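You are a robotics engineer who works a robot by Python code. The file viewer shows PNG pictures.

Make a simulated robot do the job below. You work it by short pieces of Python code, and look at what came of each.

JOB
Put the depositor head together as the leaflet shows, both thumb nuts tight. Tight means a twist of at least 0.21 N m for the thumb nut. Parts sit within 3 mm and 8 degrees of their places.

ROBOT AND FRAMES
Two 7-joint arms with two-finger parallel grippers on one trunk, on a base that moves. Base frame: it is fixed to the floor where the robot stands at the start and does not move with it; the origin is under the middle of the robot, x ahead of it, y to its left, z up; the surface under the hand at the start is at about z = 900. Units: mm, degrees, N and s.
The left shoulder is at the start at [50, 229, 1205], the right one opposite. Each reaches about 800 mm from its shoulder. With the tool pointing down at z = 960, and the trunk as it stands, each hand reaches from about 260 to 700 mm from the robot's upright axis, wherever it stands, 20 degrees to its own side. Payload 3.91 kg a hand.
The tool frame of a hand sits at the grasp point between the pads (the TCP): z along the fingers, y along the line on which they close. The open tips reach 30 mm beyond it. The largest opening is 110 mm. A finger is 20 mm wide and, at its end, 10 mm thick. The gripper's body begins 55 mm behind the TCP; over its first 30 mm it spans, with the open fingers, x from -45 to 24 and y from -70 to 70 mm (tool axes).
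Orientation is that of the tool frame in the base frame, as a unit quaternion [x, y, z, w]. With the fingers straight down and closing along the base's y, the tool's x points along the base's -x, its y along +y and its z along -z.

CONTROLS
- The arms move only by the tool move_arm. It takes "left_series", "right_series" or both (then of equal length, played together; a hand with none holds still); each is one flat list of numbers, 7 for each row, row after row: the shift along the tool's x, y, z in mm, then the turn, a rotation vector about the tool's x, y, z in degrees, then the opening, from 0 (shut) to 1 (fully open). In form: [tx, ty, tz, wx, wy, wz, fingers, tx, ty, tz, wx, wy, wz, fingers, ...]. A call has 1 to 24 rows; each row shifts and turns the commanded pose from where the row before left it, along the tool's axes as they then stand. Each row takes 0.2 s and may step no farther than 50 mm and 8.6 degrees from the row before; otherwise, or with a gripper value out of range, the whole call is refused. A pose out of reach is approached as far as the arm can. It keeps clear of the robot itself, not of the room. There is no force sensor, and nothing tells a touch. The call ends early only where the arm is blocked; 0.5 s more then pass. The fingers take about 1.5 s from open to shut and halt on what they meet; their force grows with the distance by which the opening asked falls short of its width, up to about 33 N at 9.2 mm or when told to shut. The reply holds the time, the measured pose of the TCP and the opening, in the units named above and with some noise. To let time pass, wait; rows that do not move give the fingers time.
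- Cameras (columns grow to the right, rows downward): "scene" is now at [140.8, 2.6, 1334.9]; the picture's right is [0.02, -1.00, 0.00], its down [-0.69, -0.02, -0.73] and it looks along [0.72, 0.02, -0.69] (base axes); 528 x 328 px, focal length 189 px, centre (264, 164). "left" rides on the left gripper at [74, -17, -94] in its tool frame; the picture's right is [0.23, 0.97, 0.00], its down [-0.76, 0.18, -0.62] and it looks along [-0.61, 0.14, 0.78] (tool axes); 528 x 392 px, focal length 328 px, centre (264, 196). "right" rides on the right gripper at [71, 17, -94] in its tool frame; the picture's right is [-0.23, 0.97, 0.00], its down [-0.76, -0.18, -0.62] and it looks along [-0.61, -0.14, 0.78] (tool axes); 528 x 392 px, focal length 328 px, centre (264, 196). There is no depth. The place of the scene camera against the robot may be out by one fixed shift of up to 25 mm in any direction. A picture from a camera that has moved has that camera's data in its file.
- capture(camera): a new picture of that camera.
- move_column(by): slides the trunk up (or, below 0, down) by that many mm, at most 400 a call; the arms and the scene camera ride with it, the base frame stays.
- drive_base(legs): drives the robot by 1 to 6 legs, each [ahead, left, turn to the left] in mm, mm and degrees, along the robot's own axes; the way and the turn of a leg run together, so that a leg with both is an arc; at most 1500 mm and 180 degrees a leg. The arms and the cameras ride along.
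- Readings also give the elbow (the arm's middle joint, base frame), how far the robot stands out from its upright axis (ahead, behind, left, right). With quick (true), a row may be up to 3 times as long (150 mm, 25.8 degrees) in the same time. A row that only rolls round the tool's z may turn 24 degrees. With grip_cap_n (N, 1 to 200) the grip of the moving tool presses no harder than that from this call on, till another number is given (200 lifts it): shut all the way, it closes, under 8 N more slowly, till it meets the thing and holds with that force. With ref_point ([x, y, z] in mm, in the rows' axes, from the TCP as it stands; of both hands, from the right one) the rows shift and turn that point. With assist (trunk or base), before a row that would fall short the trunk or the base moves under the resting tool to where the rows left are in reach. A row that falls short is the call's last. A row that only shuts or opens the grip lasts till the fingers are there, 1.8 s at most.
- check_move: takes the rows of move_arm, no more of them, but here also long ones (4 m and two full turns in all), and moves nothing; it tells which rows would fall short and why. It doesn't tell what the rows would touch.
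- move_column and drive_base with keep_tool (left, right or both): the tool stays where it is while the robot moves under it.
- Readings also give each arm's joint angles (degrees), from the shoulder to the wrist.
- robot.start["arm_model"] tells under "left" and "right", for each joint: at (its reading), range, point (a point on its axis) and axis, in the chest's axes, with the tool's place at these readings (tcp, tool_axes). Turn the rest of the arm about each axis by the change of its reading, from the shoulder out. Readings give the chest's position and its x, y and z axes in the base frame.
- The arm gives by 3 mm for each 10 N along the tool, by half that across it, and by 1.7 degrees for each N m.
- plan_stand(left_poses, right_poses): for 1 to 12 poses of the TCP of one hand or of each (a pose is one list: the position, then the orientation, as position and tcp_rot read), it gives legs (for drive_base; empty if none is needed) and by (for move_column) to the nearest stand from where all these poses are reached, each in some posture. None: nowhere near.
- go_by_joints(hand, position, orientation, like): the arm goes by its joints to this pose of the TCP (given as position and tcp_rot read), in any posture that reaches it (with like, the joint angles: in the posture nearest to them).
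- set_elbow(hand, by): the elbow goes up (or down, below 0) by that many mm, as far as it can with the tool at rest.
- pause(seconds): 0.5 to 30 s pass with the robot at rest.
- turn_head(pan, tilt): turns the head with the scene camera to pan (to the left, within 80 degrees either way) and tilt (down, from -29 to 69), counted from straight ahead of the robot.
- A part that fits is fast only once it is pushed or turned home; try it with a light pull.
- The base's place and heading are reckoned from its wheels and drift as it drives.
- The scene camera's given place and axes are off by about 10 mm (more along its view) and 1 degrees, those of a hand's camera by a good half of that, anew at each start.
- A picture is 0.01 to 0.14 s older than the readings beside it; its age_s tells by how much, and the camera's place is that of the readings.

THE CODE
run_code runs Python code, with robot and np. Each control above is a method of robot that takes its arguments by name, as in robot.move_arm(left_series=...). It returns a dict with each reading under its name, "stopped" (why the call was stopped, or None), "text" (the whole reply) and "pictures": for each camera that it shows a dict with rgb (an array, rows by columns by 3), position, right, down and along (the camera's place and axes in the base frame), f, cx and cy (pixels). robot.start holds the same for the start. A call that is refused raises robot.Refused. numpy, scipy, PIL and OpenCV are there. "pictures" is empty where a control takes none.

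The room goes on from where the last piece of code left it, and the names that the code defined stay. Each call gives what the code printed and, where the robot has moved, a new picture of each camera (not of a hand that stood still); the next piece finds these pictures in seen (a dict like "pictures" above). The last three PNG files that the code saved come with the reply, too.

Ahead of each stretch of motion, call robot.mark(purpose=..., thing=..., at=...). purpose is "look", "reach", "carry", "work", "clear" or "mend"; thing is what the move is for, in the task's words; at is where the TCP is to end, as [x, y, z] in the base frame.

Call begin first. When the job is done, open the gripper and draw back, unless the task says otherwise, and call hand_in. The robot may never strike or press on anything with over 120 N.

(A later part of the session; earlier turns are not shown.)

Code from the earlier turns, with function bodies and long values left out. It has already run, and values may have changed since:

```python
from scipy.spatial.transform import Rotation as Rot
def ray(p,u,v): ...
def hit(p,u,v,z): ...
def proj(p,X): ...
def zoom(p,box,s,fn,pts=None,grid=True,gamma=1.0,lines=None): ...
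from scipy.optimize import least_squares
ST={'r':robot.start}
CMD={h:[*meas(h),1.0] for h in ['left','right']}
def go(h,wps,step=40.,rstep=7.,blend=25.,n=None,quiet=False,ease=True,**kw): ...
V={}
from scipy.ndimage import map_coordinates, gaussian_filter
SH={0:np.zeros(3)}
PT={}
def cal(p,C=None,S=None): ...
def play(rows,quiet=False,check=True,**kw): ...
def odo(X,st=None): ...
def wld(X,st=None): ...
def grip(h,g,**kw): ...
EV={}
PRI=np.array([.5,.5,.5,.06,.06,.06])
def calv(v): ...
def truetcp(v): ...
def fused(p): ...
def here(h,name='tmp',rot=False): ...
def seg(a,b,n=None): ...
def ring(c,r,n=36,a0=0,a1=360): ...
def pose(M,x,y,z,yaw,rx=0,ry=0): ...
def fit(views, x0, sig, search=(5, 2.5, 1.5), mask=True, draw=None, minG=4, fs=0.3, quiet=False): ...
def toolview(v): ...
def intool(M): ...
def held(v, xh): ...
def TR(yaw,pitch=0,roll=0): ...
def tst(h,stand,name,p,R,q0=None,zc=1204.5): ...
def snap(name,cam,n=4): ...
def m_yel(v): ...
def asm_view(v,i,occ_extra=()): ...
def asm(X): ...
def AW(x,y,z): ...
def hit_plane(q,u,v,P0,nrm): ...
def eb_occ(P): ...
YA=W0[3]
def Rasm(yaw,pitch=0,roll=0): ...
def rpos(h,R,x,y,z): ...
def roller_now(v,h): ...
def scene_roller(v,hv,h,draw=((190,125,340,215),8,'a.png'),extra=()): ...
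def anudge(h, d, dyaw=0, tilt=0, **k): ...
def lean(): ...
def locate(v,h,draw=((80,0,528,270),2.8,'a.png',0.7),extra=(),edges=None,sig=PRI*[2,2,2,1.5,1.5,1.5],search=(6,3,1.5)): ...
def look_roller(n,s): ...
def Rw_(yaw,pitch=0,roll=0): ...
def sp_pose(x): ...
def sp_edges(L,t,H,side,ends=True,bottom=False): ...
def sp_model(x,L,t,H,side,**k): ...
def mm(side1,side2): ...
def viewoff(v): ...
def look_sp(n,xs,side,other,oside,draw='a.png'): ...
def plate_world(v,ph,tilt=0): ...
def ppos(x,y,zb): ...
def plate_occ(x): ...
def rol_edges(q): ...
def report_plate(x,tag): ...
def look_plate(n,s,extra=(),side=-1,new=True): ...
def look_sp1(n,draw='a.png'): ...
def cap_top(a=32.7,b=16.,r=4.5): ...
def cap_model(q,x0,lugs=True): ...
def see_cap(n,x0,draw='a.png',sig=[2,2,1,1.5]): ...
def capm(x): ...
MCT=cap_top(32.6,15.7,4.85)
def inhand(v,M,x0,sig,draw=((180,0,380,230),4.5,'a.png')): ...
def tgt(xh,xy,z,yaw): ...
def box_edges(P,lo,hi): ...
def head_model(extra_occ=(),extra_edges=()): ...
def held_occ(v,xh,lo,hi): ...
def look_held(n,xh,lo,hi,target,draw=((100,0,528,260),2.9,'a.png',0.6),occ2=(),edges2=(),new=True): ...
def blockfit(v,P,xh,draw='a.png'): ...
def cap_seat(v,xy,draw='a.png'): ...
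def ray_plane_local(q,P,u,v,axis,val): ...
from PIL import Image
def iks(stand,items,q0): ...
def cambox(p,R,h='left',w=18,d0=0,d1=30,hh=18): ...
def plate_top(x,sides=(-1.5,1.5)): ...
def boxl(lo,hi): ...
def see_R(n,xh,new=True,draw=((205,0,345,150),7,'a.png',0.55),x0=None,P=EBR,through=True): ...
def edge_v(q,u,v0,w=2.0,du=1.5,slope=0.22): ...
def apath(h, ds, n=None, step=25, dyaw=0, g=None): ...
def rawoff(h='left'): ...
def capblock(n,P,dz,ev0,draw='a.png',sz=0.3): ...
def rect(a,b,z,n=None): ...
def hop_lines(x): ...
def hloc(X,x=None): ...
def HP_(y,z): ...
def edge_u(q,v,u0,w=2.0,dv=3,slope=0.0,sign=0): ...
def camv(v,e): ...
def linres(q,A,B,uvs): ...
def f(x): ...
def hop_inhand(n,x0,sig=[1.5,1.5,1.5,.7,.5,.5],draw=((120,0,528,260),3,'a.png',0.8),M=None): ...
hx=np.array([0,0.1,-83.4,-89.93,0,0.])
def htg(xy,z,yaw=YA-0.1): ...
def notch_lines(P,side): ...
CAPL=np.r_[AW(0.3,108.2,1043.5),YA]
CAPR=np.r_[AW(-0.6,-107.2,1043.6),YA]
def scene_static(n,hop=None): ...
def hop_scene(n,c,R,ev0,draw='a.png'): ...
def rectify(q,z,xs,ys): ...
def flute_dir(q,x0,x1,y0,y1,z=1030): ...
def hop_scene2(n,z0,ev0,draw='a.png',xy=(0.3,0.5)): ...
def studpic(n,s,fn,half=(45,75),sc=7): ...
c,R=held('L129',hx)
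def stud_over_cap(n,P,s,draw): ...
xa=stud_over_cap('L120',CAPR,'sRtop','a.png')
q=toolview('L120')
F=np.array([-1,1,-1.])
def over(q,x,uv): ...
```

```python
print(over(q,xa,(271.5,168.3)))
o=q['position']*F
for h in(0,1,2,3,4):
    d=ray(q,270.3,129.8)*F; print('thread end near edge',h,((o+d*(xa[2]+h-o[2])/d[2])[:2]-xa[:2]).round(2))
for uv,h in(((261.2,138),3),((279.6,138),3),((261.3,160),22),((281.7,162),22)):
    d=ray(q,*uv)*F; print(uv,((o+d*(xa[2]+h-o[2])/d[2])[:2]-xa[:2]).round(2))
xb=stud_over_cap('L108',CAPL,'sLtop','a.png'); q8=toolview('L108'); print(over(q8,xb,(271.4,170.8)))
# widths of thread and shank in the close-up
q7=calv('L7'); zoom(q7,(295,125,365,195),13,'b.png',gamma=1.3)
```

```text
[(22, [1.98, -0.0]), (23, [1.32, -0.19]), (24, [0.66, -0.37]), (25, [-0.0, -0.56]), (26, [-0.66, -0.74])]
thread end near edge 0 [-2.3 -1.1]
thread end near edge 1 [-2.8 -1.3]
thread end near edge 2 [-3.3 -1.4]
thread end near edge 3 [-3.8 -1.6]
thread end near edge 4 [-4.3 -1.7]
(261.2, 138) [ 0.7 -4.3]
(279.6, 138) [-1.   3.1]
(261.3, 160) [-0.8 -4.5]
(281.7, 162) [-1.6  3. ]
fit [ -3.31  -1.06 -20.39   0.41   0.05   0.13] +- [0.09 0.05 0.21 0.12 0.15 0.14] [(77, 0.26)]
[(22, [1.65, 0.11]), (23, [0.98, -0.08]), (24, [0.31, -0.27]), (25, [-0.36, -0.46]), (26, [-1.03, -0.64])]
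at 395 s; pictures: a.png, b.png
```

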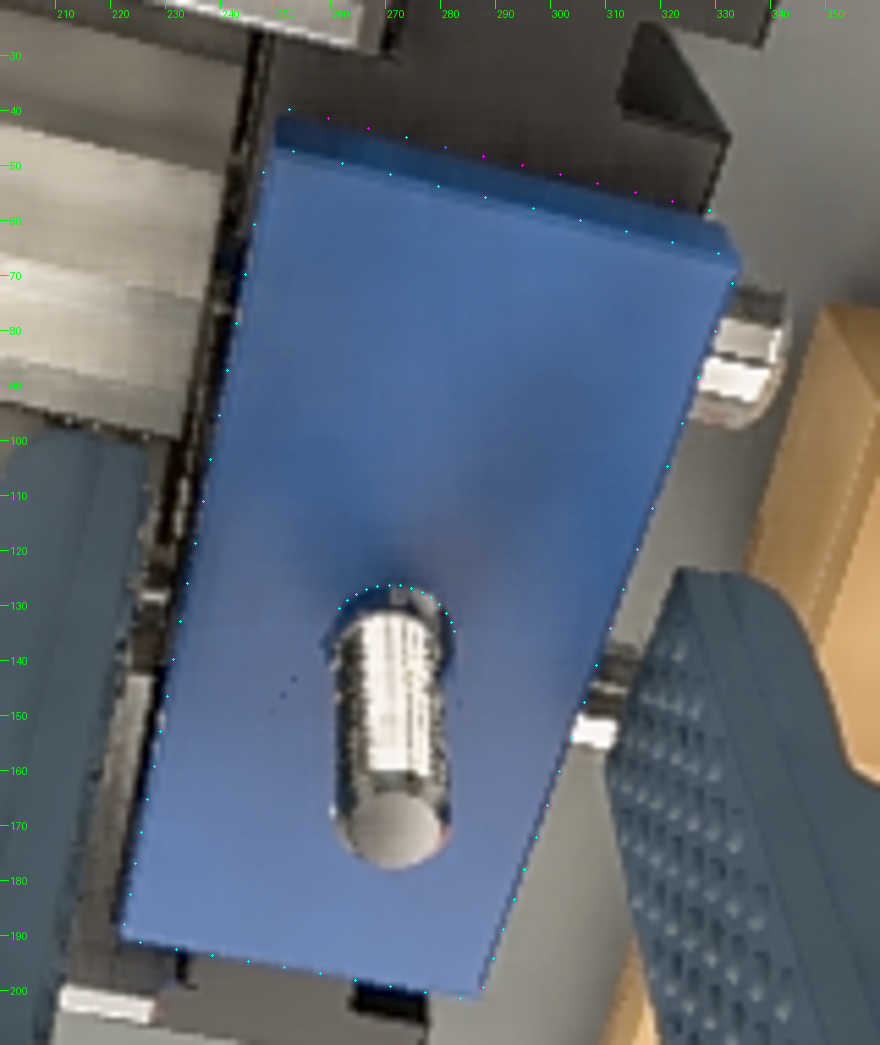

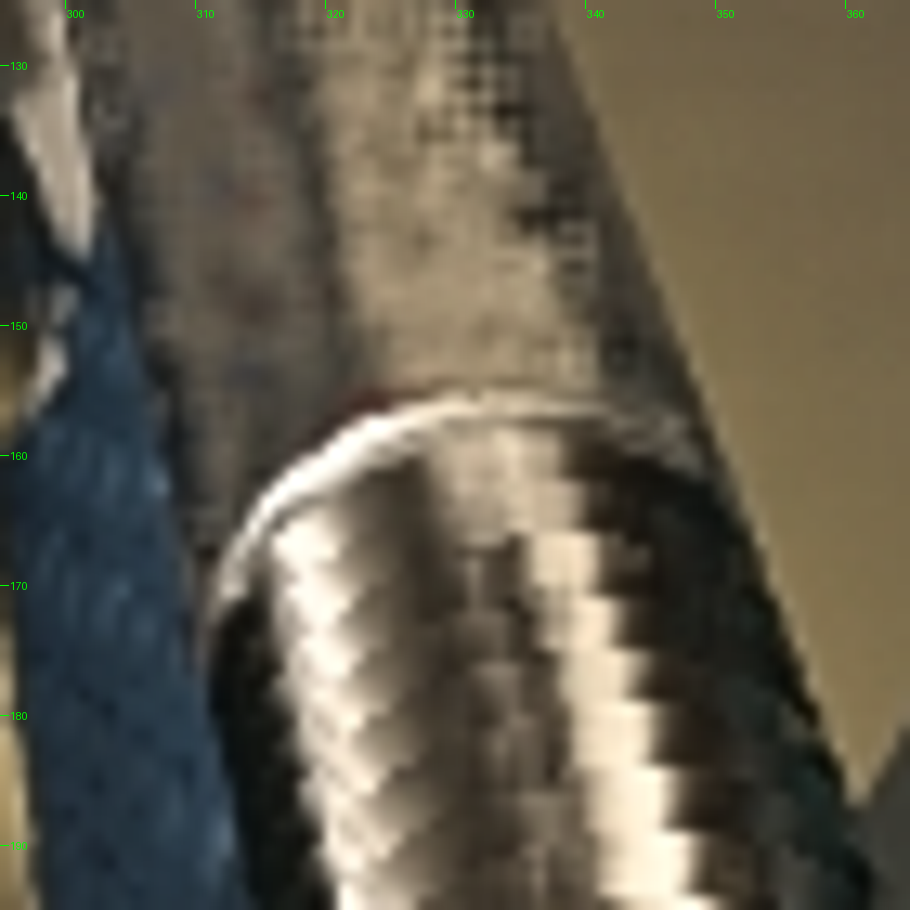

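```python
ds=[[0.6,0,2.8],[1.1,0.2,2.8],[0.3,1.1,2.8],[-1.0,0.6,2.8],[-1.0,-0.6,2.8],[0.3,-1.1,2.8],[0.3,0,2.8],[0,0,2.6]]
apath('left',ds)
here('left','L130',rot=True); snap('L130','left',6); snap('S55','scene',8); print(lean(),rawoff()); c,R=held('L130',hx); print(asm(c),R.as_euler('ZYX',degrees=True)-[YA,0,0])
x=hop_scene2('S55',1045,EV['S54'])
```

```text
([-0.2, 0.1], 1200.8) [ 0.4 -0.2 -3.1]
[   0.     0.5 1048.9] [ 0.5  0.4 -0.1]
fit [   3.29    0.      2.65   -0.11    0.12    0.26  511.32   -2.12 1046.43  -11.27    0.12   -0.22] +- [0.52 0.51 0.58 0.07 0.07 0.09 0.35 0.29 0.52 0.17 0.19 0.2 ] [(123, 0.11)]
flange asm [   0.    -0.1 1046.4] yaw -0.07 [ 0.1 -0.2]
at 397 s; pictures: scene, a.png
```

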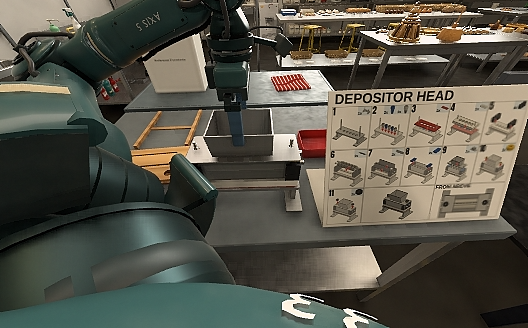

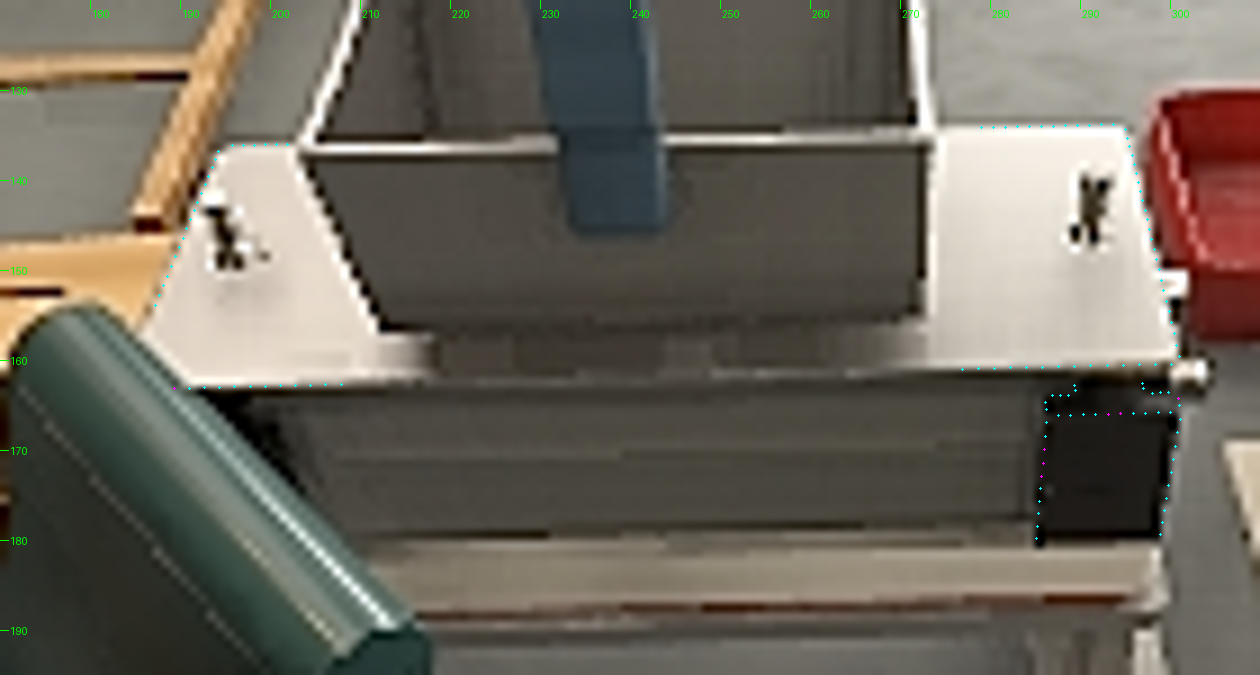

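```python
def profile(n,y0,y1,z=-192):
    # brightness across the mouth, on a plane fixed to the hopper, in mm
    q=toolview(n); xs=np.arange(-36,36,0.05); ys=np.arange(y0,y1,1.); X,Y=np.meshgrid(xs,ys)
    P=intool(pose(np.c_[X.ravel(),Y.ravel(),np.full(X.size,z)],*hx)); uv=proj(q,P)
    return xs,map_coordinates(q['rgb'].astype(float).mean(2),[uv[:,1]-.5,uv[:,0]-.5],order=3).reshape(X.shape).mean(0)
from PIL import ImageDraw
im=Image.new('RGB',(1440,900),'white'); d=ImageDraw.Draw(im)
for j,(y0,y1) in enumerate([(-25,5),(35,65)]):
  for n,col,z in[('L125','black',-45),('L126','gray',-36.5),('L127','red',-18),('L129','green',-18),('L130','blue',-18)]:
    xs,pr=profile(n,y0,y1,z); d.line([((x+36)*20,440+450*j-p*2.0) for x,p in zip(xs,pr)],fill=col)
for x in range(-35,36,5): d.line([(x+36)*20,0,(x+36)*20,900],fill=(220,220,220)); d.text(((x+36)*20,2),str(x),fill='black')
im.save('a.png')
def shift(a,b,y0,y1,lo,hi):
    xs,pa=profile(a,y0,y1,-18); _,pb=profile(b,y0,y1,-18); ga,gb=np.gradient(gaussian_filter(pa,4)),np.gradient(gaussian_filter(pb,4)); m=(xs>lo)&(xs<hi)
    s=np.arange(-40,41); return round(s[np.argmax([(ga[m]*np.roll(gb,-k)[m]).sum() for k in s])]*0.05,2)
for b in('L129','L130'): print(b,[shift('L127',b,*ys,*xr) for ys in((-25,5),(35,65)) for xr in((-26,0),(0,26))])
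```

```text
L129 [np.float64(-0.4), np.float64(-0.4), np.float64(-0.7), np.float64(-0.6)]
L130 [np.float64(-0.3), np.float64(-0.3), np.float64(-0.55), np.float64(-0.5)]
at 397 s; pictures: a.png
```

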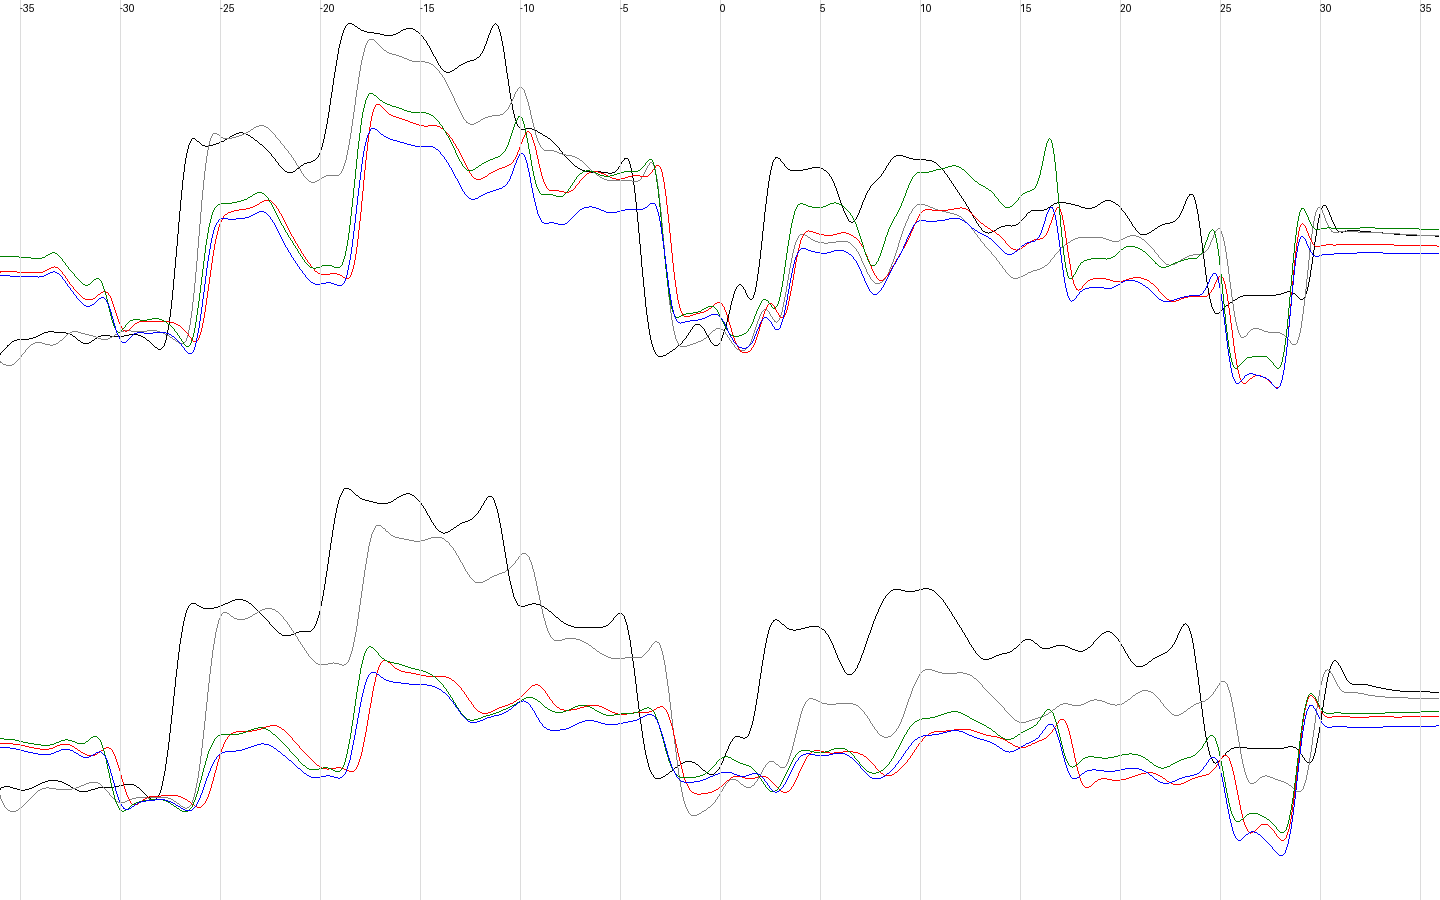

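```python
SL=np.array([0.5,108.3]); SRr=np.array([0.15,-107.1])
stand=(-303.2,18.4,-48.2); q0=ST['r']['left_joint angles']
for stand in [(-303.2,18.4,-48.2),(-303,30,-30),(-303,30,-20)]:
  print(stand)
  for nm,p,yw in [('yelR',[*PT['yelR'][:2],948],90),('studR',AW(*SRr,1080),0),('studR hi',AW(*SRr,1125),0),('studL',AW(*SL,1080),0),('studL hi',AW(*SL,1125),0),('nut1',[*PT['nut1'][:2],935],0),('yel1',[*PT['yel1'][:2],932],90),('yel1 hi',[*PT['yel1'][:2],1030],90)]:
    tst('left',stand,nm,p,TR(yw),q0)
```

```text
(-303.2, 18.4, -48.2)
left  yelR       e=   0.0 [84, 58, -92, 71, -91, 81, -28] elbow [209.0, 165.0] 1183
left  studR      e=   0.0 [109, 68, -98, 122, -79, 94, -78] elbow [196.0, 223.0] 1245
left  studR hi   e=   0.0 [117, 66, -100, 119, -73, 98, -78] elbow [192.0, 220.0] 1268
left  studL      e=   0.0 [78, 118, -66, 137, -76, 95, -111] elbow [30.0, 414.0] 1240
left  studL hi   e=   0.0 [74, 117, -53, 134, -69, 101, -110] elbow [35.0, 410.0] 1252
left  nut1       e=   0.0 [21, 90, -36, 104, -94, 76, -117] elbow [145.0, 326.0] 1200
left  yel1       e=   0.0 [-12, 94, -104, 27, 27, 70, -143] elbow [130.0, 344.0] 1209
left  yel1 hi    e=   0.0 [69, 111, -91, 32, -69, 85, -121] elbow [64.0, 396.0] 1237
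(-303, 30, -30)
left  yelR       e=   0.0 [85, 18, -94, 36, -88, 83, -42] elbow [153.0, 122.0] 1176
left  studR      e=   0.0 [107, 37, -100, 103, -76, 88, -86] elbow [156.0, 227.0] 1278
left  studR hi   e=   0.0 [116, 36, -103, 101, -69, 89, -88] elbow [144.0, 227.0] 1315
left  studL      e=   0.0 [103, 79, -90, 126, -81, 99, -103] elbow [70.0, 426.0] 1222
left  studL hi   e=   0.0 [108, 77, -87, 123, -75, 105, -102] elbow [76.0, 420.0] 1233
left  nut1       e=   0.0 [83, 57, -94, 89, -94, 80, -118] elbow [138.0, 327.0] 1179
left  yel1       e=   0.0 [53, 86, -71, 38, -77, 77, -109] elbow [40.0, 452.0] 1185
left  yel1 hi    e=   0.0 [63, 89, -58, 42, -94, 93, -107] elbow [30.0, 460.0] 1204
(-303, 30, -20)
left  yelR       e=  15.3 [83, -6, -79, 8, -103, 82, -56] elbow [90.0, 74.0] 1171
left  studR      e=   0.0 [107, 22, -100, 92, -75, 86, -92] elbow [122.0, 225.0] 1286
left  studR hi   e=   0.0 [114, 21, -103, 90, -67, 87, -95] elbow [110.0, 224.0] 1323
left  studL      e=   0.0 [108, 63, -99, 118, -79, 93, -105] elbow [57.0, 426.0] 1251
left  studL hi   e=   0.0 [110, 61, -92, 115, -75, 100, -105] elbow [59.0, 421.0] 1260
left  nut1       e=   0.0 [85, 40, -97, 77, -91, 79, -122] elbow [120.0, 314.0] 1181
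left  yel1       e=   0.0 [74, 68, -85, 29, -85, 80, -110] elbow [39.0, 448.0] 1170
left  yel1 hi    e=   0.0 [93, 72, -91, 34, -91, 92, -107] elbow [30.0, 459.0] 1210
at 397 s; pictures: none, as the robot has not moved
```

```python
p0=CMD['left'][0].copy()
robot.mark(purpose='clear',thing='hopper',at=[float(v) for v in p0+[0,0,35]])
apath('left',[[0,0,2.6]])
grip('left',1)
here('left','L131',rot=True); snap('L131','left',4); snap('S56','scene',8); print(lean(),rawoff())
p0=CMD['left'][0].copy(); Y=PT['yelR']
robot.mark(purpose='reach',thing='yellow spacer',at=[float(v) for v in odo([Y[0],Y[1],948.5])])
go('left',[(p0+[0,0,36],None,1),(odo(AW(130,-50,1160)),Rasm(62),0.7),(odo([Y[0]-5,Y[1],1060]),Rasm(15),0.4),(odo([Y[0],Y[1],964]),Rasm(0),0.32)],step=34,rstep=7.5,blend=14)
here('left','L132',rot=True); snap('L132','left',6); snap('S57','scene',8)
y=fit([m_yel('L132')],[*PT['yelR'],10.9,4.45,7.5],[3,3,1,.05,.05,.1],search=(8,4,2,1.5),draw={0:((210,40,340,190),6,'a.png')})
p,R=truetcp('L132'); print('spacer in tool',R.inv().apply(y[:3]-p).round(2))
x=hop_scene2('S57',1045,EV['S55'],'b.png')
```

```text
gap 109.9 t 397.8
([0.0, 0.0], 1200.6) [ 0.4 -0.3 -1.1]
left at [ 672.8 -133.7  964. ] err [0.8 1.8 0. ] rot err [ 0.2 -0.  -0.2] gap 35.5 J [91.7, 58.1, -101.9, 71.9, -85.9, 80.4, -119.5] elb [585.2, 147.5, 1201.2] t 401.7
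fit [ 699.03 -159.63  924.47   10.89    4.44    7.61] +- [0.29 0.05 0.59 0.04 0.04 0.09] [(86, 0.2)]
spacer in tool [ 1.2 -2.5 39.4]
fit [   3.29    0.02    2.97   -0.15    0.13    0.22  511.32   -2.1  1046.1   -11.25    0.14   -0.27] +- [0.52 0.51 0.58 0.07 0.07 0.09 0.35 0.29 0.52 0.17 0.19 0.2 ] [(123, 0.13)]
flange asm [   0.    -0.1 1046.1] yaw -0.05 [ 0.1 -0.3]
at 402 s; pictures: scene, left, a.png, b.png
```

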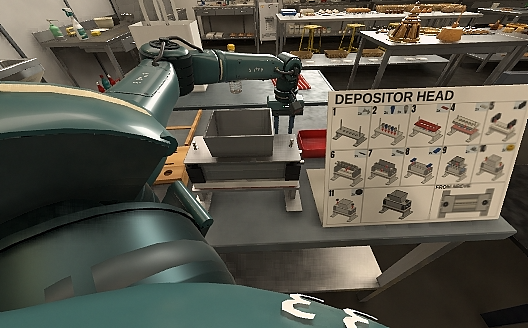

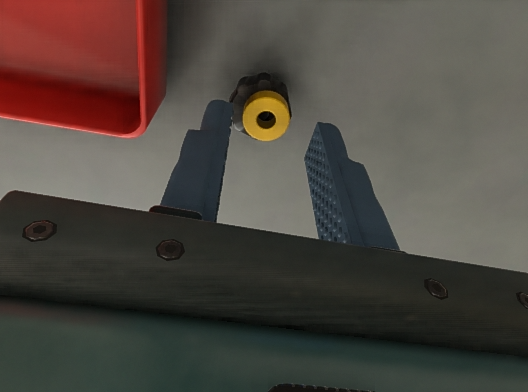

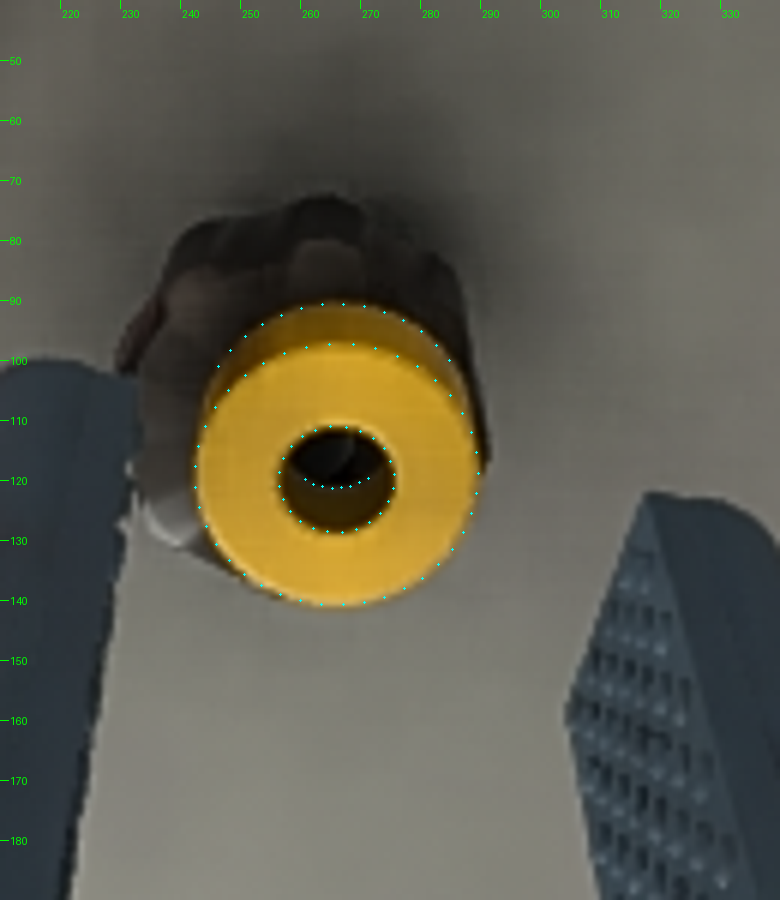

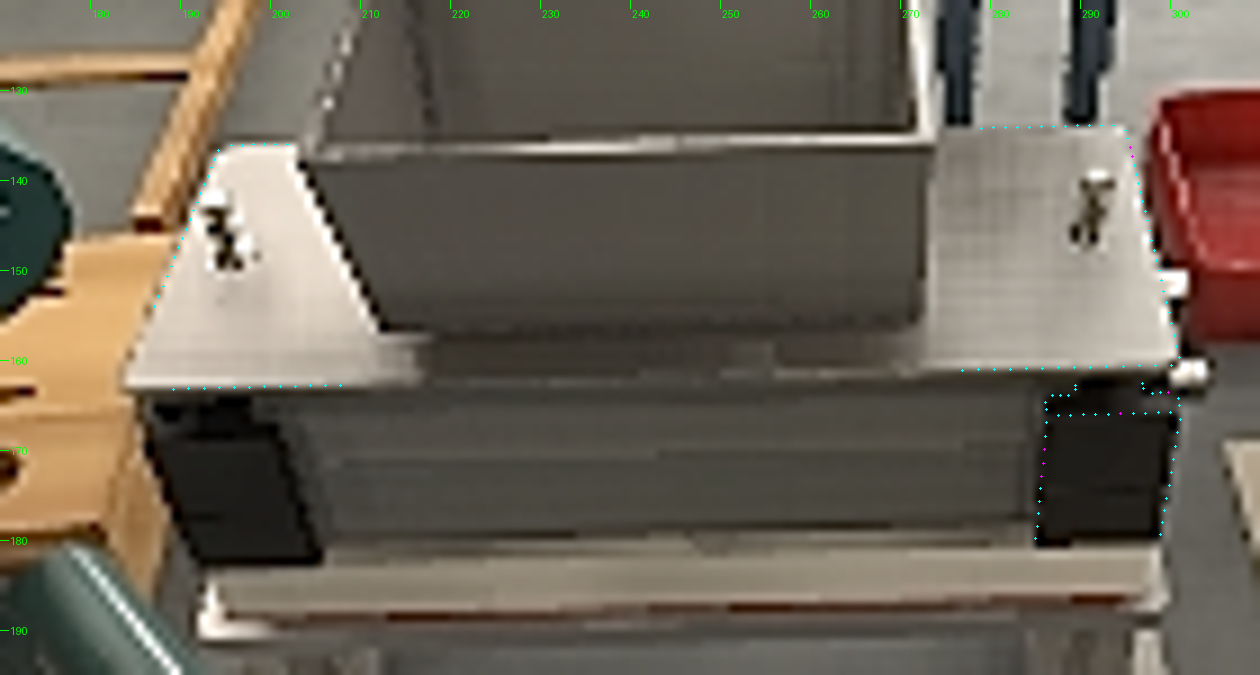

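```python
def tpath(h,ds,g=None):
    # shifts along the tool's axes, counted from the present pose
    rows=[];prev=np.zeros(3)
    for d in ds:
        rows.append([*(np.array(d,float)-prev),0,0,0,CMD[h][2] if g is None else g]); prev=np.array(d,float)
    return play({h:rows},quiet=True)
def yel_tool(n,x0,draw='a.png',sig=[2,2,1.5],box=(210,60,340,200)):
    q=toolview(n); o=q['position']*F
    def mod(x):
        d=o[:2]-x[:2]; a=np.degrees(np.arctan2(d[1],d[0]))
        return intool(np.concatenate([ring(x,10.9,40),ring(x,4.45,24),ring([x[0],x[1],x[2]-7.5],10.9,14,a-50,a+50)]))
    return fit([(q,mod)],x0,sig,search=(6,3,1.5),draw={0:(box,6,draw,0.8)})
tpath('left',[[0.7,-1.4,4],[1.1,-2.0,10.5],[1.1,-2.0,15]])
here('left','L133',rot=True); snap('L133','left',6); yh_=yel_tool('L133',[0,0,-24.3]); print(lean(),rawoff())
```

```text
fit [ -1.43   1.43 -25.42] +- [0.2  0.07 0.39] [(77, 0.19)]
([0.0, -0.1], 1200.7) [ 0.4 -1.2  0.2]
at 403 s; pictures: scene, left, a.png
```

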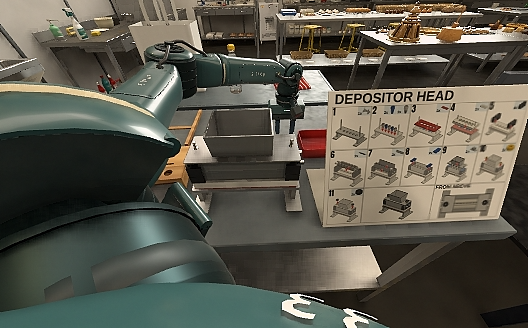

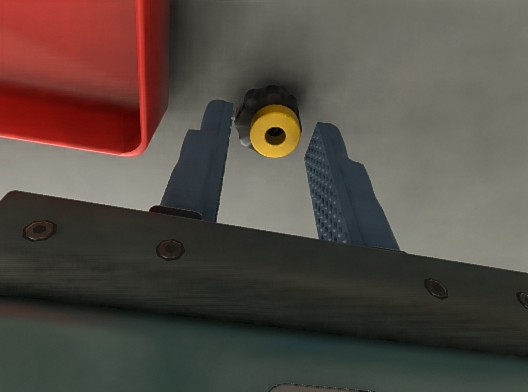

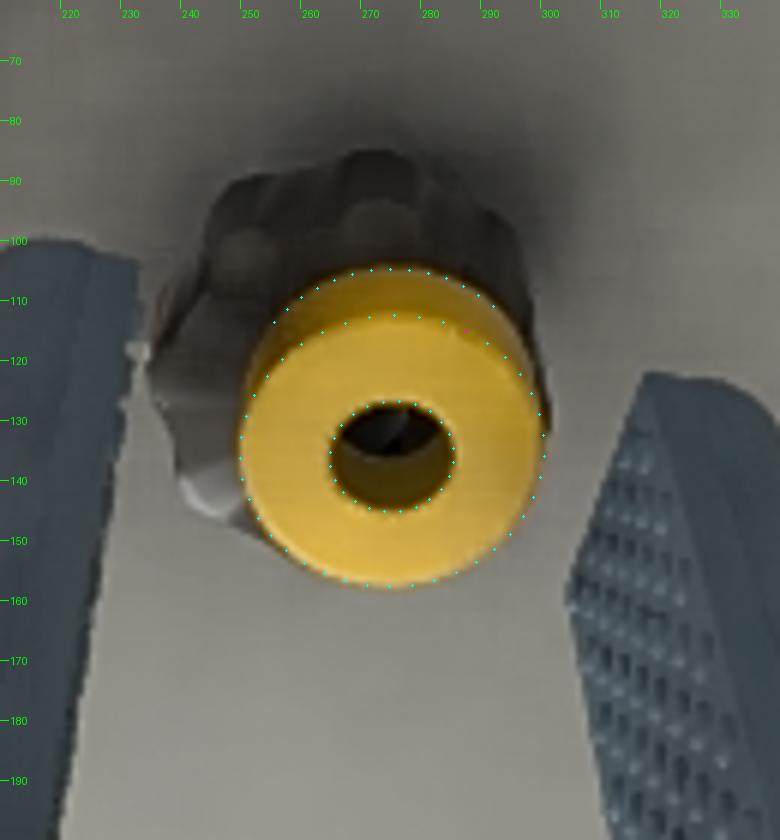

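```python
tpath('left',[[0.4,0.5,1.3]])
grip('left',0)
here('left','L134',rot=True); snap('L134','left',6); yh_=yel_tool('L134',[-1,0,-24]); print(lean(),rawoff())
```

```text
gap 20.9 t 404.0
fit [ -1.53  -0.3  -24.11] +- [0.23 0.09 0.46] [(55, 0.13)]
([0.0, 0.0], 1200.7) [-0.3 -1.5  0.7]
at 404 s; pictures: scene, left, a.png
```

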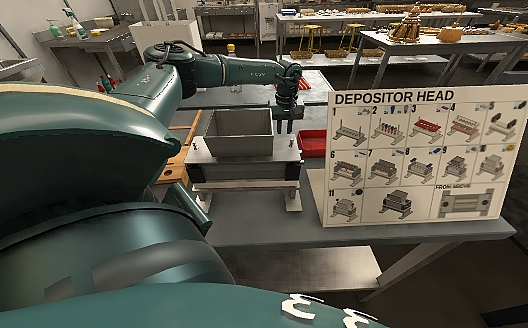

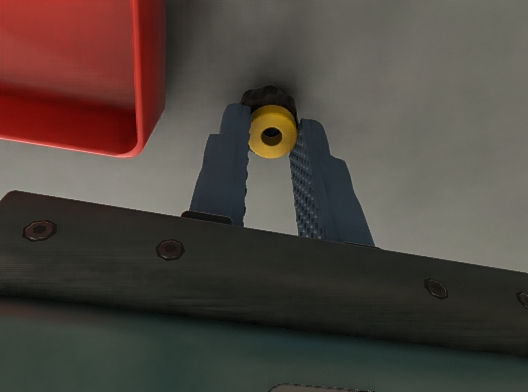

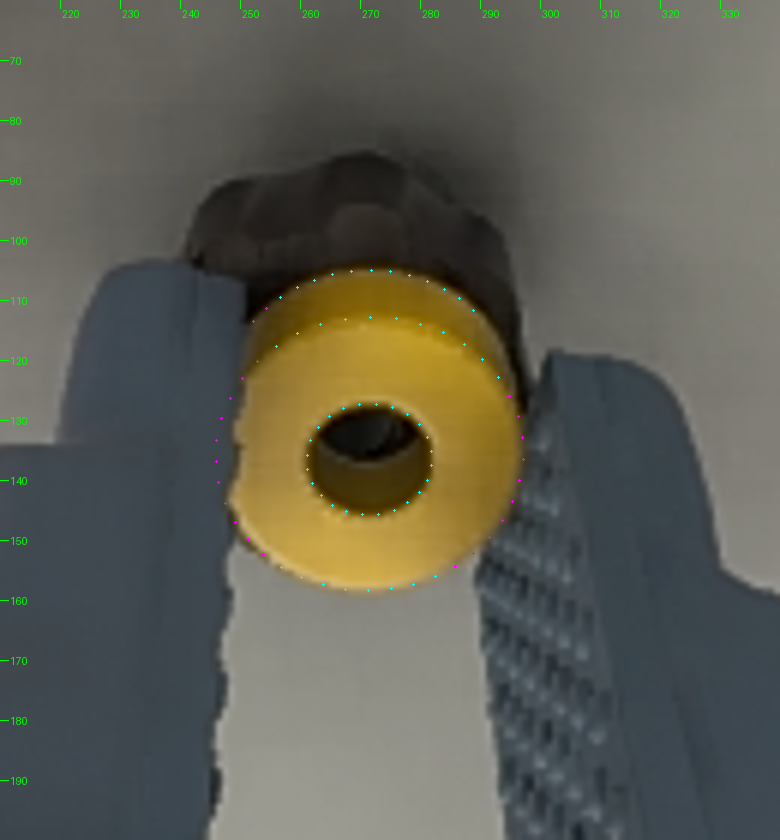

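```python
xh=np.r_[yh_,0,0,0]
p,R=tgt(xh,SRr,1089,YA+0.45)
robot.mark(purpose='carry',thing='yellow spacer',at=[float(v) for v in tgt(xh,SRr,1056,YA)[0]])
p0=CMD['left'][0].copy()
go('left',[(p0+[0,0,50],None,0),(tgt(xh,[150,-110],1085,YA)[0],R,0),(tgt(xh,[15,-107.5],1100,YA)[0],R,0),(p,R,0)],step=34,blend=22)
here('left','L135',rot=True); snap('L135','left',6); snap('S58','scene',6); print(lean(),rawoff())
yh_=yel_tool('L135',yh_,draw='d.png'); xh=np.r_[yh_,0,0,0]; print(asm(held('L135',xh)[0]))
zoom(cal('L135'),(200,20,360,180),6,'a.png',gamma=0.9,pts=[AW(*SRr,z) for z in(1046.5,1068.4)])
```

```text
left at [ 466.9  -67.1 1112.7] err [-2.4 -0.3 -0.4] rot err [-0.2 -0.1  0.2] gap 20.9 J [110.8, 67.1, -94.1, 120.0, -75.5, 98.8, -78.1] elb [583.3, 206.5, 1250.9] t 407.0
([0.0, 0.0], 1203.7) [ 0.6 -0.7 -0.2]
fit [ -1.17  -0.15 -24.96] +- [0.25 0.1  0.51] [(55, 0.22)]
[  -1.3 -108.3 1087.8]
at 407 s; pictures: scene, left, d.png, a.png
```

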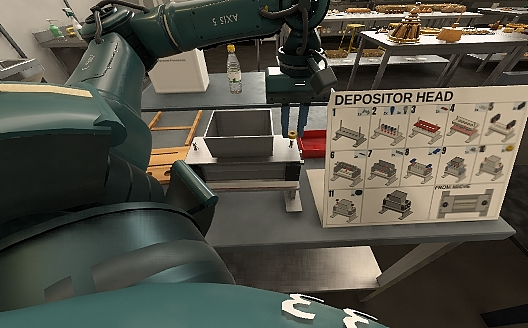

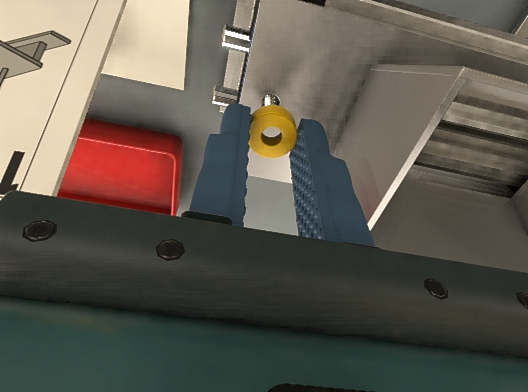

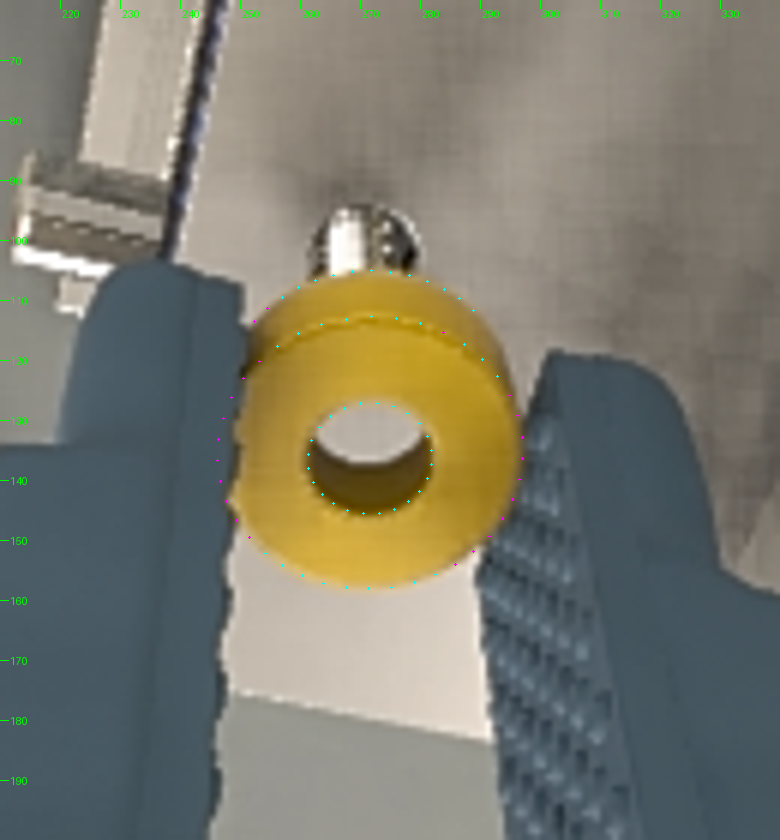

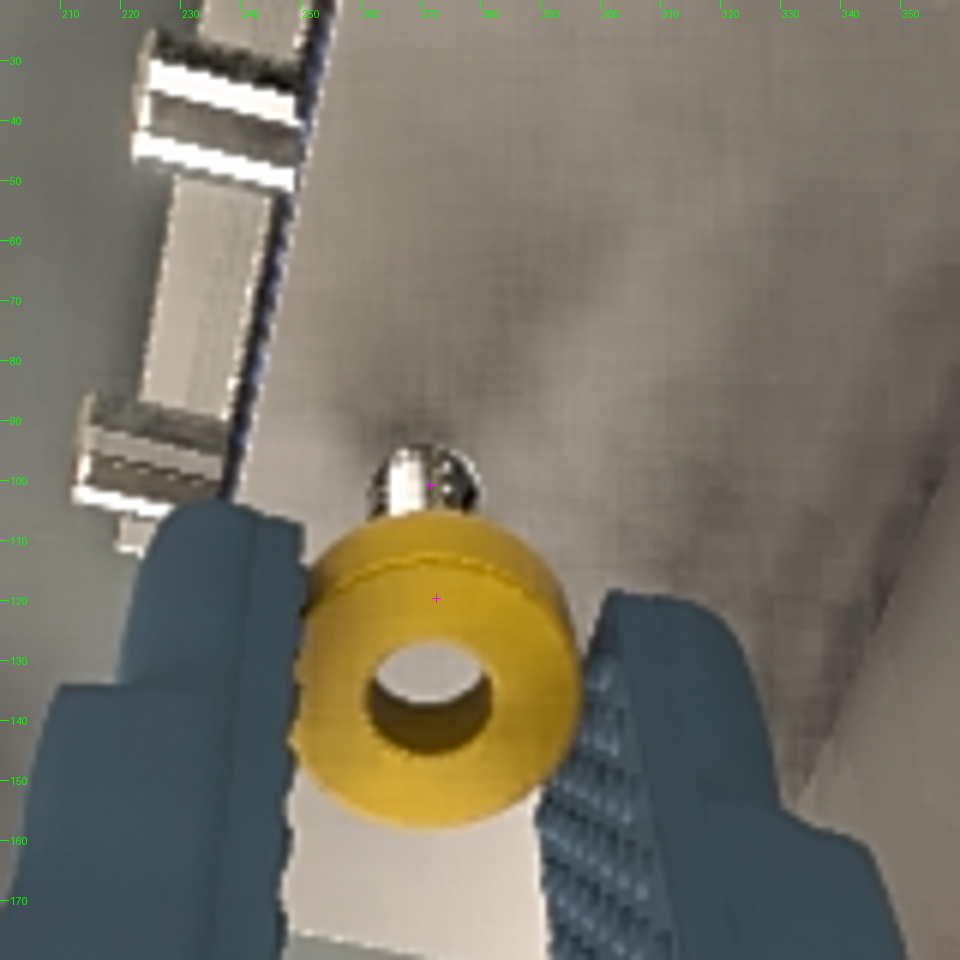

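```python
import cv2
def match(qa,qb,uv,z,half=7,rng=6):
    # a patch of picture a lying level at height z, found in picture b
    g=np.arange(-half,half+.01,0.5); U,W_=np.meshgrid(uv[0]+g,uv[1]+g)
    X=np.array([hit(qa,u,v,z) for u,v in zip(U.ravel(),W_.ravel())]); X0=hit(qa,*uv,z)
    ga,gb=[gaussian_filter(q['rgb'].astype(float).mean(2),0.7) for q in(qa,qb)]
    A=map_coordinates(ga,[W_.ravel()-.5,U.ravel()-.5],order=1); A=(A-A.mean())/A.std(); P=proj(qb,X)
    def sc(d):
        B=map_coordinates(gb,[P[:,1]+d[1]-.5,P[:,0]+d[0]-.5],order=1,mode='nearest'); return -(A*(B-B.mean())/(B.std()+1e-6)).mean()
    best=min(((sc((a,b)),a,b) for a in np.arange(-rng,rng+.1,1) for b in np.arange(-rng,rng+.1,1)))
    from scipy.optimize import minimize
    r=minimize(sc,best[1:],method='Nelder-Mead',options=dict(xatol=0.02,fatol=1e-5,initial_simplex=np.array(best[1:])+[[0,0],[.5,0],[0,.5]]))
    return X0,proj(qb,X0)+r.x,-r.fun
def register(n,ref,feats,sig=PRI*[4,4,4,2,2,2],extra=None):
    qa,qb=calv(ref),cal(n); obs=[match(qa,qb,uv,z) for uv,z in feats]; print('ncc',[round(o[2],2) for o in obs]); obs=[o for o in obs if o[2]>0.8]
    def f(e):
        q=camv(n,e); return np.concatenate([(proj(q,o[0])-o[1])/0.25 for o in obs]+[e/sig]+([extra(q)] if extra else []))
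    s=least_squares(f,np.zeros(6),loss='soft_l1'); EV[n]=s.x
    with np.printoptions(precision=2): print(s.x,'+-',np.sqrt(np.diag(np.linalg.inv(s.jac.T@s.jac))),'res',s.fun[:2*len(obs)].round(1))
FR=[((222,27),1017),((221,43),1020),((213,88),1017),((212,99),1020),((231,23),990),((182,88),903),((177,139),935),((172,157),935),((93,73),903)]
register('L135','L112',FR)
q=calv('L135'); c,R=held('L135',xh); print('held',asm(c).round(2),R.as_euler('ZYX',degrees=True)-[YA,0,0])
for u,v0 in[(256,177),(270,179.3),(285,182)]:
    v,g=edge_v(q,u,v0,2,1.5,0.18); print('far edge',round(v,1),[asm(hit(q,u,v,z)).round(1)[0] for z in(1046,1048,1050)])
zoom(q,(230,0,528,130),4.3,'a.png',gamma=0.9)
zoom(q,(252,85,290,115),25,'b.png',gamma=0.9)
```

```text
ncc [np.float64(0.99), np.float64(0.98), np.float64(0.96), np.float64(0.81), np.float64(0.98), np.float64(1.0), np.float64(0.99), np.float64(0.97), np.float64(0.99)]
[ 1.82  1.23 -2.35  0.16 -0.06  0.15] +- [0.37 0.63 0.71 0.11 0.08 0.16] res [ -0.1   1.   -1.    0.1   0.6   0.5  -0.4  -1.4   2.3  -0.1   0.4   0.6  -0.3  -0.2   1.6   0.1 -16.   -2.6]
held [  -2.5 -106.8 1090.2] [ 0.4 -0.  -0.2]
far edge 177.0 [np.float64(51.2), np.float64(49.8), np.float64(48.4)]
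far edge 179.5 [np.float64(51.1), np.float64(49.6), np.float64(48.2)]
far edge 182.2 [np.float64(50.9), np.float64(49.5), np.float64(48.1)]
at 407 s; pictures: a.png, b.png
```

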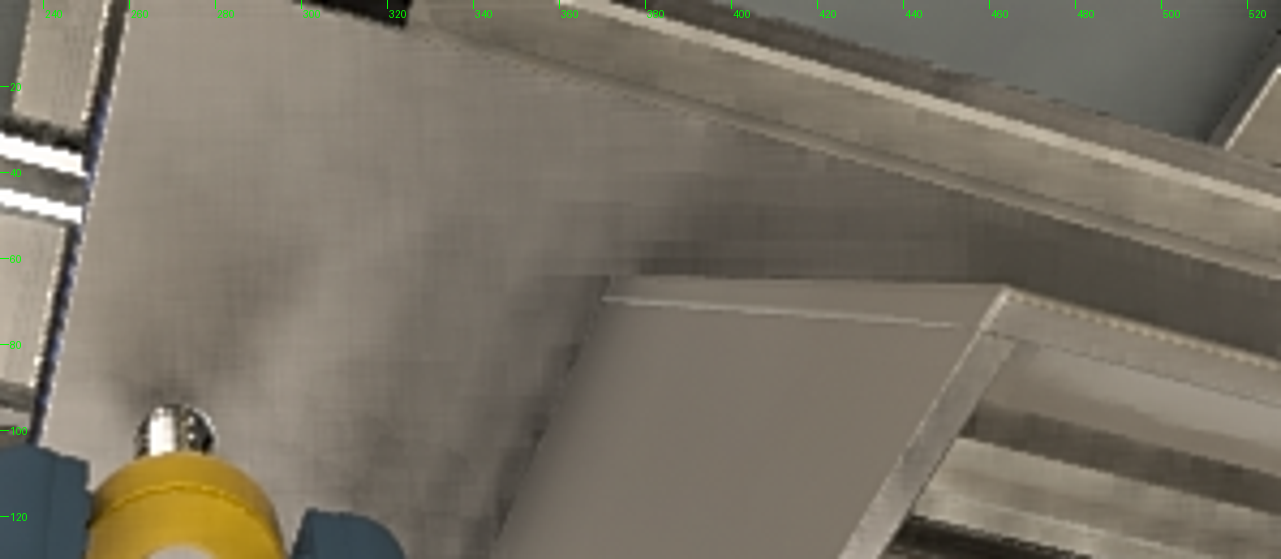

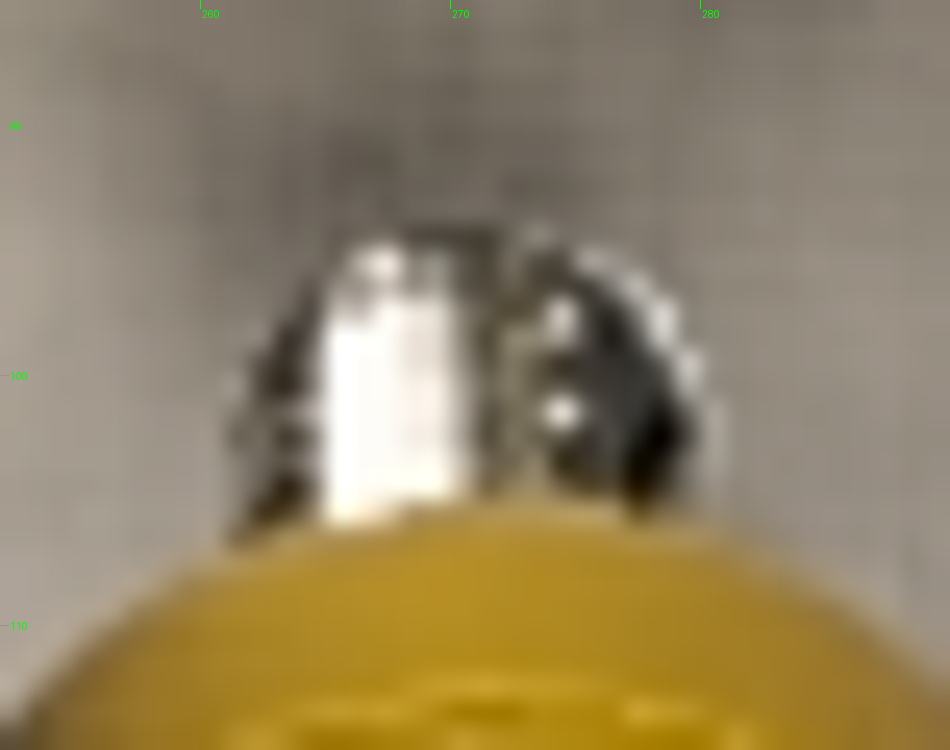

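```python
q=calv('L135')
for nm,uv,zs in [('near top edge',(400,29.6),(1046,1048,1050)),('near top edge',(500,56.3),(1046,1048,1050)),('near low edge',(315,3.2),(1043,1045,1047)),('hole',(270.4,102.2),(1046,1048,1050)),('rim corner',(464,66),(1112,1114,1116)),('wall foot',(370.6,64.2),(1046,1048,1050)),('block corner',(325.3,6),(1035.7,))]:
    print(nm,[asm(hit(q,*uv,z)).round(1)[:2].tolist() for z in zs])
for v,u0 in[(10,256),(50,250.8),(90,242)]:
    u=edge_u(q,v,u0,2.5,3,-0.17,1); print('end',round(u,1),[asm(hit(q,u,v,z)).round(1)[1] for z in(1046,1050)])
for u,v0 in[(360,19),(400,29),(450,42.5),(500,56)]:
    im=q['rgb'].astype(float).mean(2); print(u,[int(np.mean([map_coordinates(im,[[v0+o+0.265*a-.5],[u+a-.5]],order=1)[0] for a in range(-6,7)])) for o in np.arange(-6,6.1,1)])
```

```text
near top edge [[-48.1, -55.4], [-48.4, -56.2], [-48.6, -57.0]]
near top edge [[-48.8, -1.5], [-49.0, -3.0], [-49.3, -4.4]]
near low edge [[-48.7, -97.4], [-48.9, -97.7], [-49.1, -98.0]]
hole [[0.9, -105.9], [0.1, -106.1], [-0.8, -106.3]]
rim corner [[-51.6, -58.9], [-51.9, -60.2], [-52.3, -61.5]]
wall foot [[-30.3, -61.9], [-30.7, -62.7], [-31.2, -63.5]]
block corner [[-47.9, -90.9]]
end 258.0 [np.float64(-122.2), np.float64(-122.3)]
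end 250.2 [np.float64(-122.0), np.float64(-122.1)]
end 241.6 [np.float64(-122.2), np.float64(-122.3)]
360 [91, 85, 85, 91, 101, 104, 110, 111, 109, 108, 107, 106, 106]
400 [98, 98, 90, 83, 90, 98, 99, 91, 91, 90, 90, 91, 90]
450 [105, 106, 103, 90, 93, 100, 108, 92, 76, 77, 78, 78, 77]
500 [115, 116, 116, 102, 94, 103, 109, 113, 82, 70, 70, 71, 70]
at 407 s; pictures: none, as the robot has not moved
```

```python
def hop_edges(side):
    s=side   # -1: right end, +1: left end; z=0 is the flange's top
    E=[seg([-45,s*122.5,0],[45,s*122.5,0],40),seg([47.5,s*121,0],[47.5,s*70,0],24),seg([-47.5,s*121,0],[-47.5,s*0,0],40),seg([-47.5,s*121,-3],[-47.5,s*0,-3],40),
       seg([-30.4,s*64.8,0],[-51.5,s*64.8,66.3],20),seg([-51.5,s*64.8,66.3],[-51.5,s*10,66.3],20),seg([-50,s*64.8,66.7],[50,s*64.8,66.7],36),seg([-48,s*61.55,66.7],[48,s*61.55,66.7],36),seg([-30,s*64.8,0],[30,s*64.8,0],20),ring([0,s*107.7,0],4.5,12,100,260)]
    return np.concatenate(E)
q=cal('L135'); MR=hop_edges(-1)
xf=fit([(q,lambda x:pose(MR,*x))],np.r_[AW(1.5,-0.9,1049.8),YA+0.4,0,0],[2,2,3,.4,.2,.2],search=(6,3,2,1.5),minG=2,draw={0:((225,0,528,250),4,'a.png',0.9)})
hole=pose(np.array([[0,-107.7,0.]]),*xf)[0]; c=ccc=wld(fused(V['L135'])[0])+ (Rot.from_euler('z',SH[11][2],degrees=True)*fused(V['L135'])[1]).apply(F*xh[:3])
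ev=EV.pop('L135'); c,_=held('L135',xh)
print('hole',asm(hole).round(2),'held',asm(c).round(2),'stud by its sides',asm(hit(q,269.4,104,hole[2]+1.5)).round(2))
```

```text
fit [ 510.51   -3.41 1051.25  -11.19   -0.08    0.13] +- [0.07 0.07 0.37 0.06 0.14 0.04] [(168, 0.26)]
hole [  -0.5 -109.2 1051.4] held [  -1.3 -108.3 1087.8] stud by its sides [  -0.6 -108.7 1052.9]
at 407 s; pictures: a.png
```

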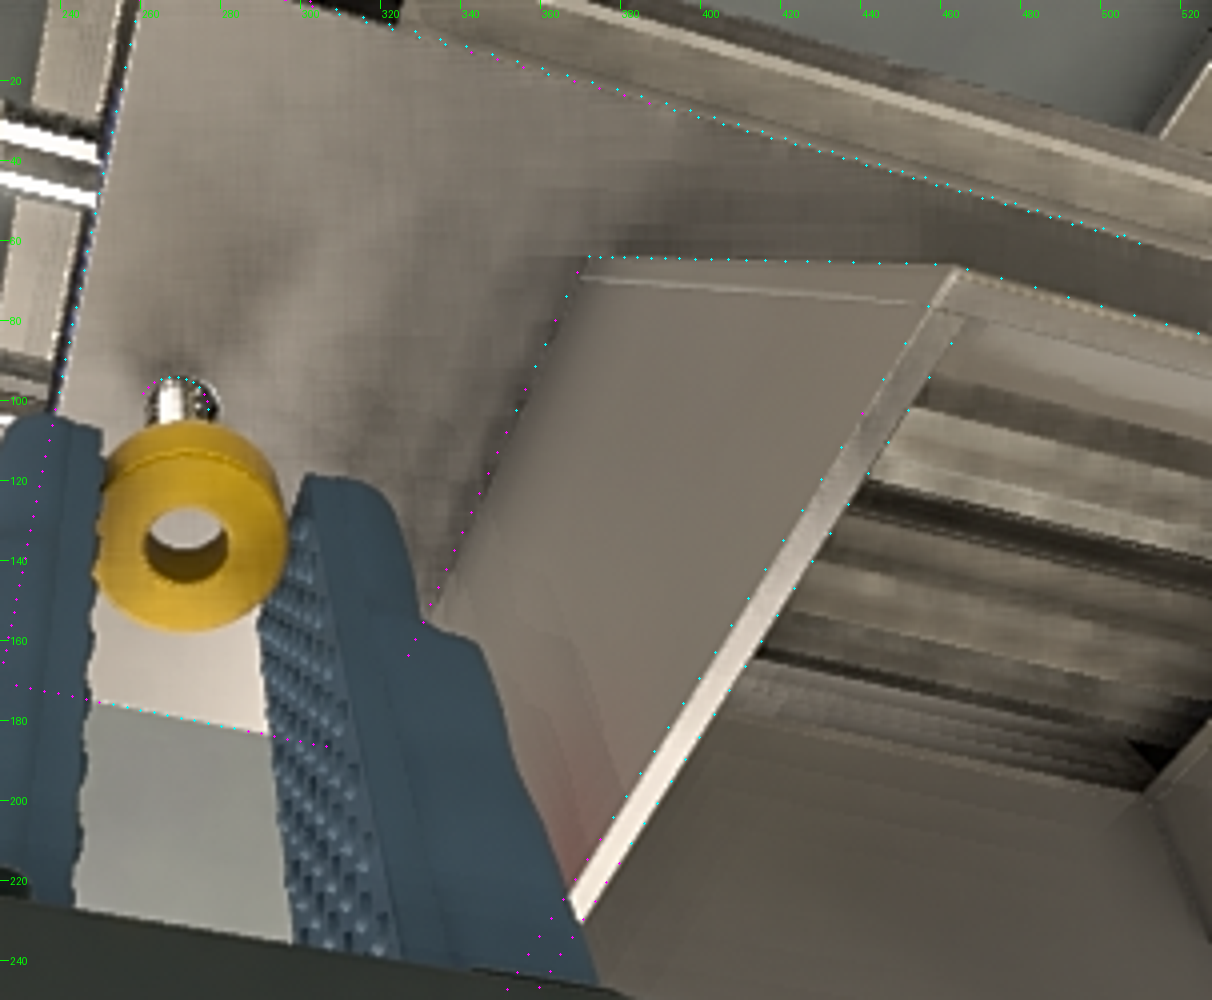

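```python
for n,x_ in(('L120',xa),('L108',xb)):
    qq=toolview(n); o=qq['position']*F; print(n,'fk tcp z',fused(V[n])[0][2].round(1),'cap top',(fused(V[n])[0][2]+x_[2]).round(1))
zoom(V['L120'],(210,170,330,230),10,'a.png',gamma=0.7); zoom(V['L108'],(190,170,310,230),10,'b.png',gamma=0.7)
zoom(V['L120'],(290,0,380,70),13,'c.png',gamma=0.6)
```

```text
L120 fk tcp z 1067.7 cap top 1043.9
L108 fk tcp z 1066.4 cap top 1046.0
at 407 s; pictures: a.png, b.png, c.png
```

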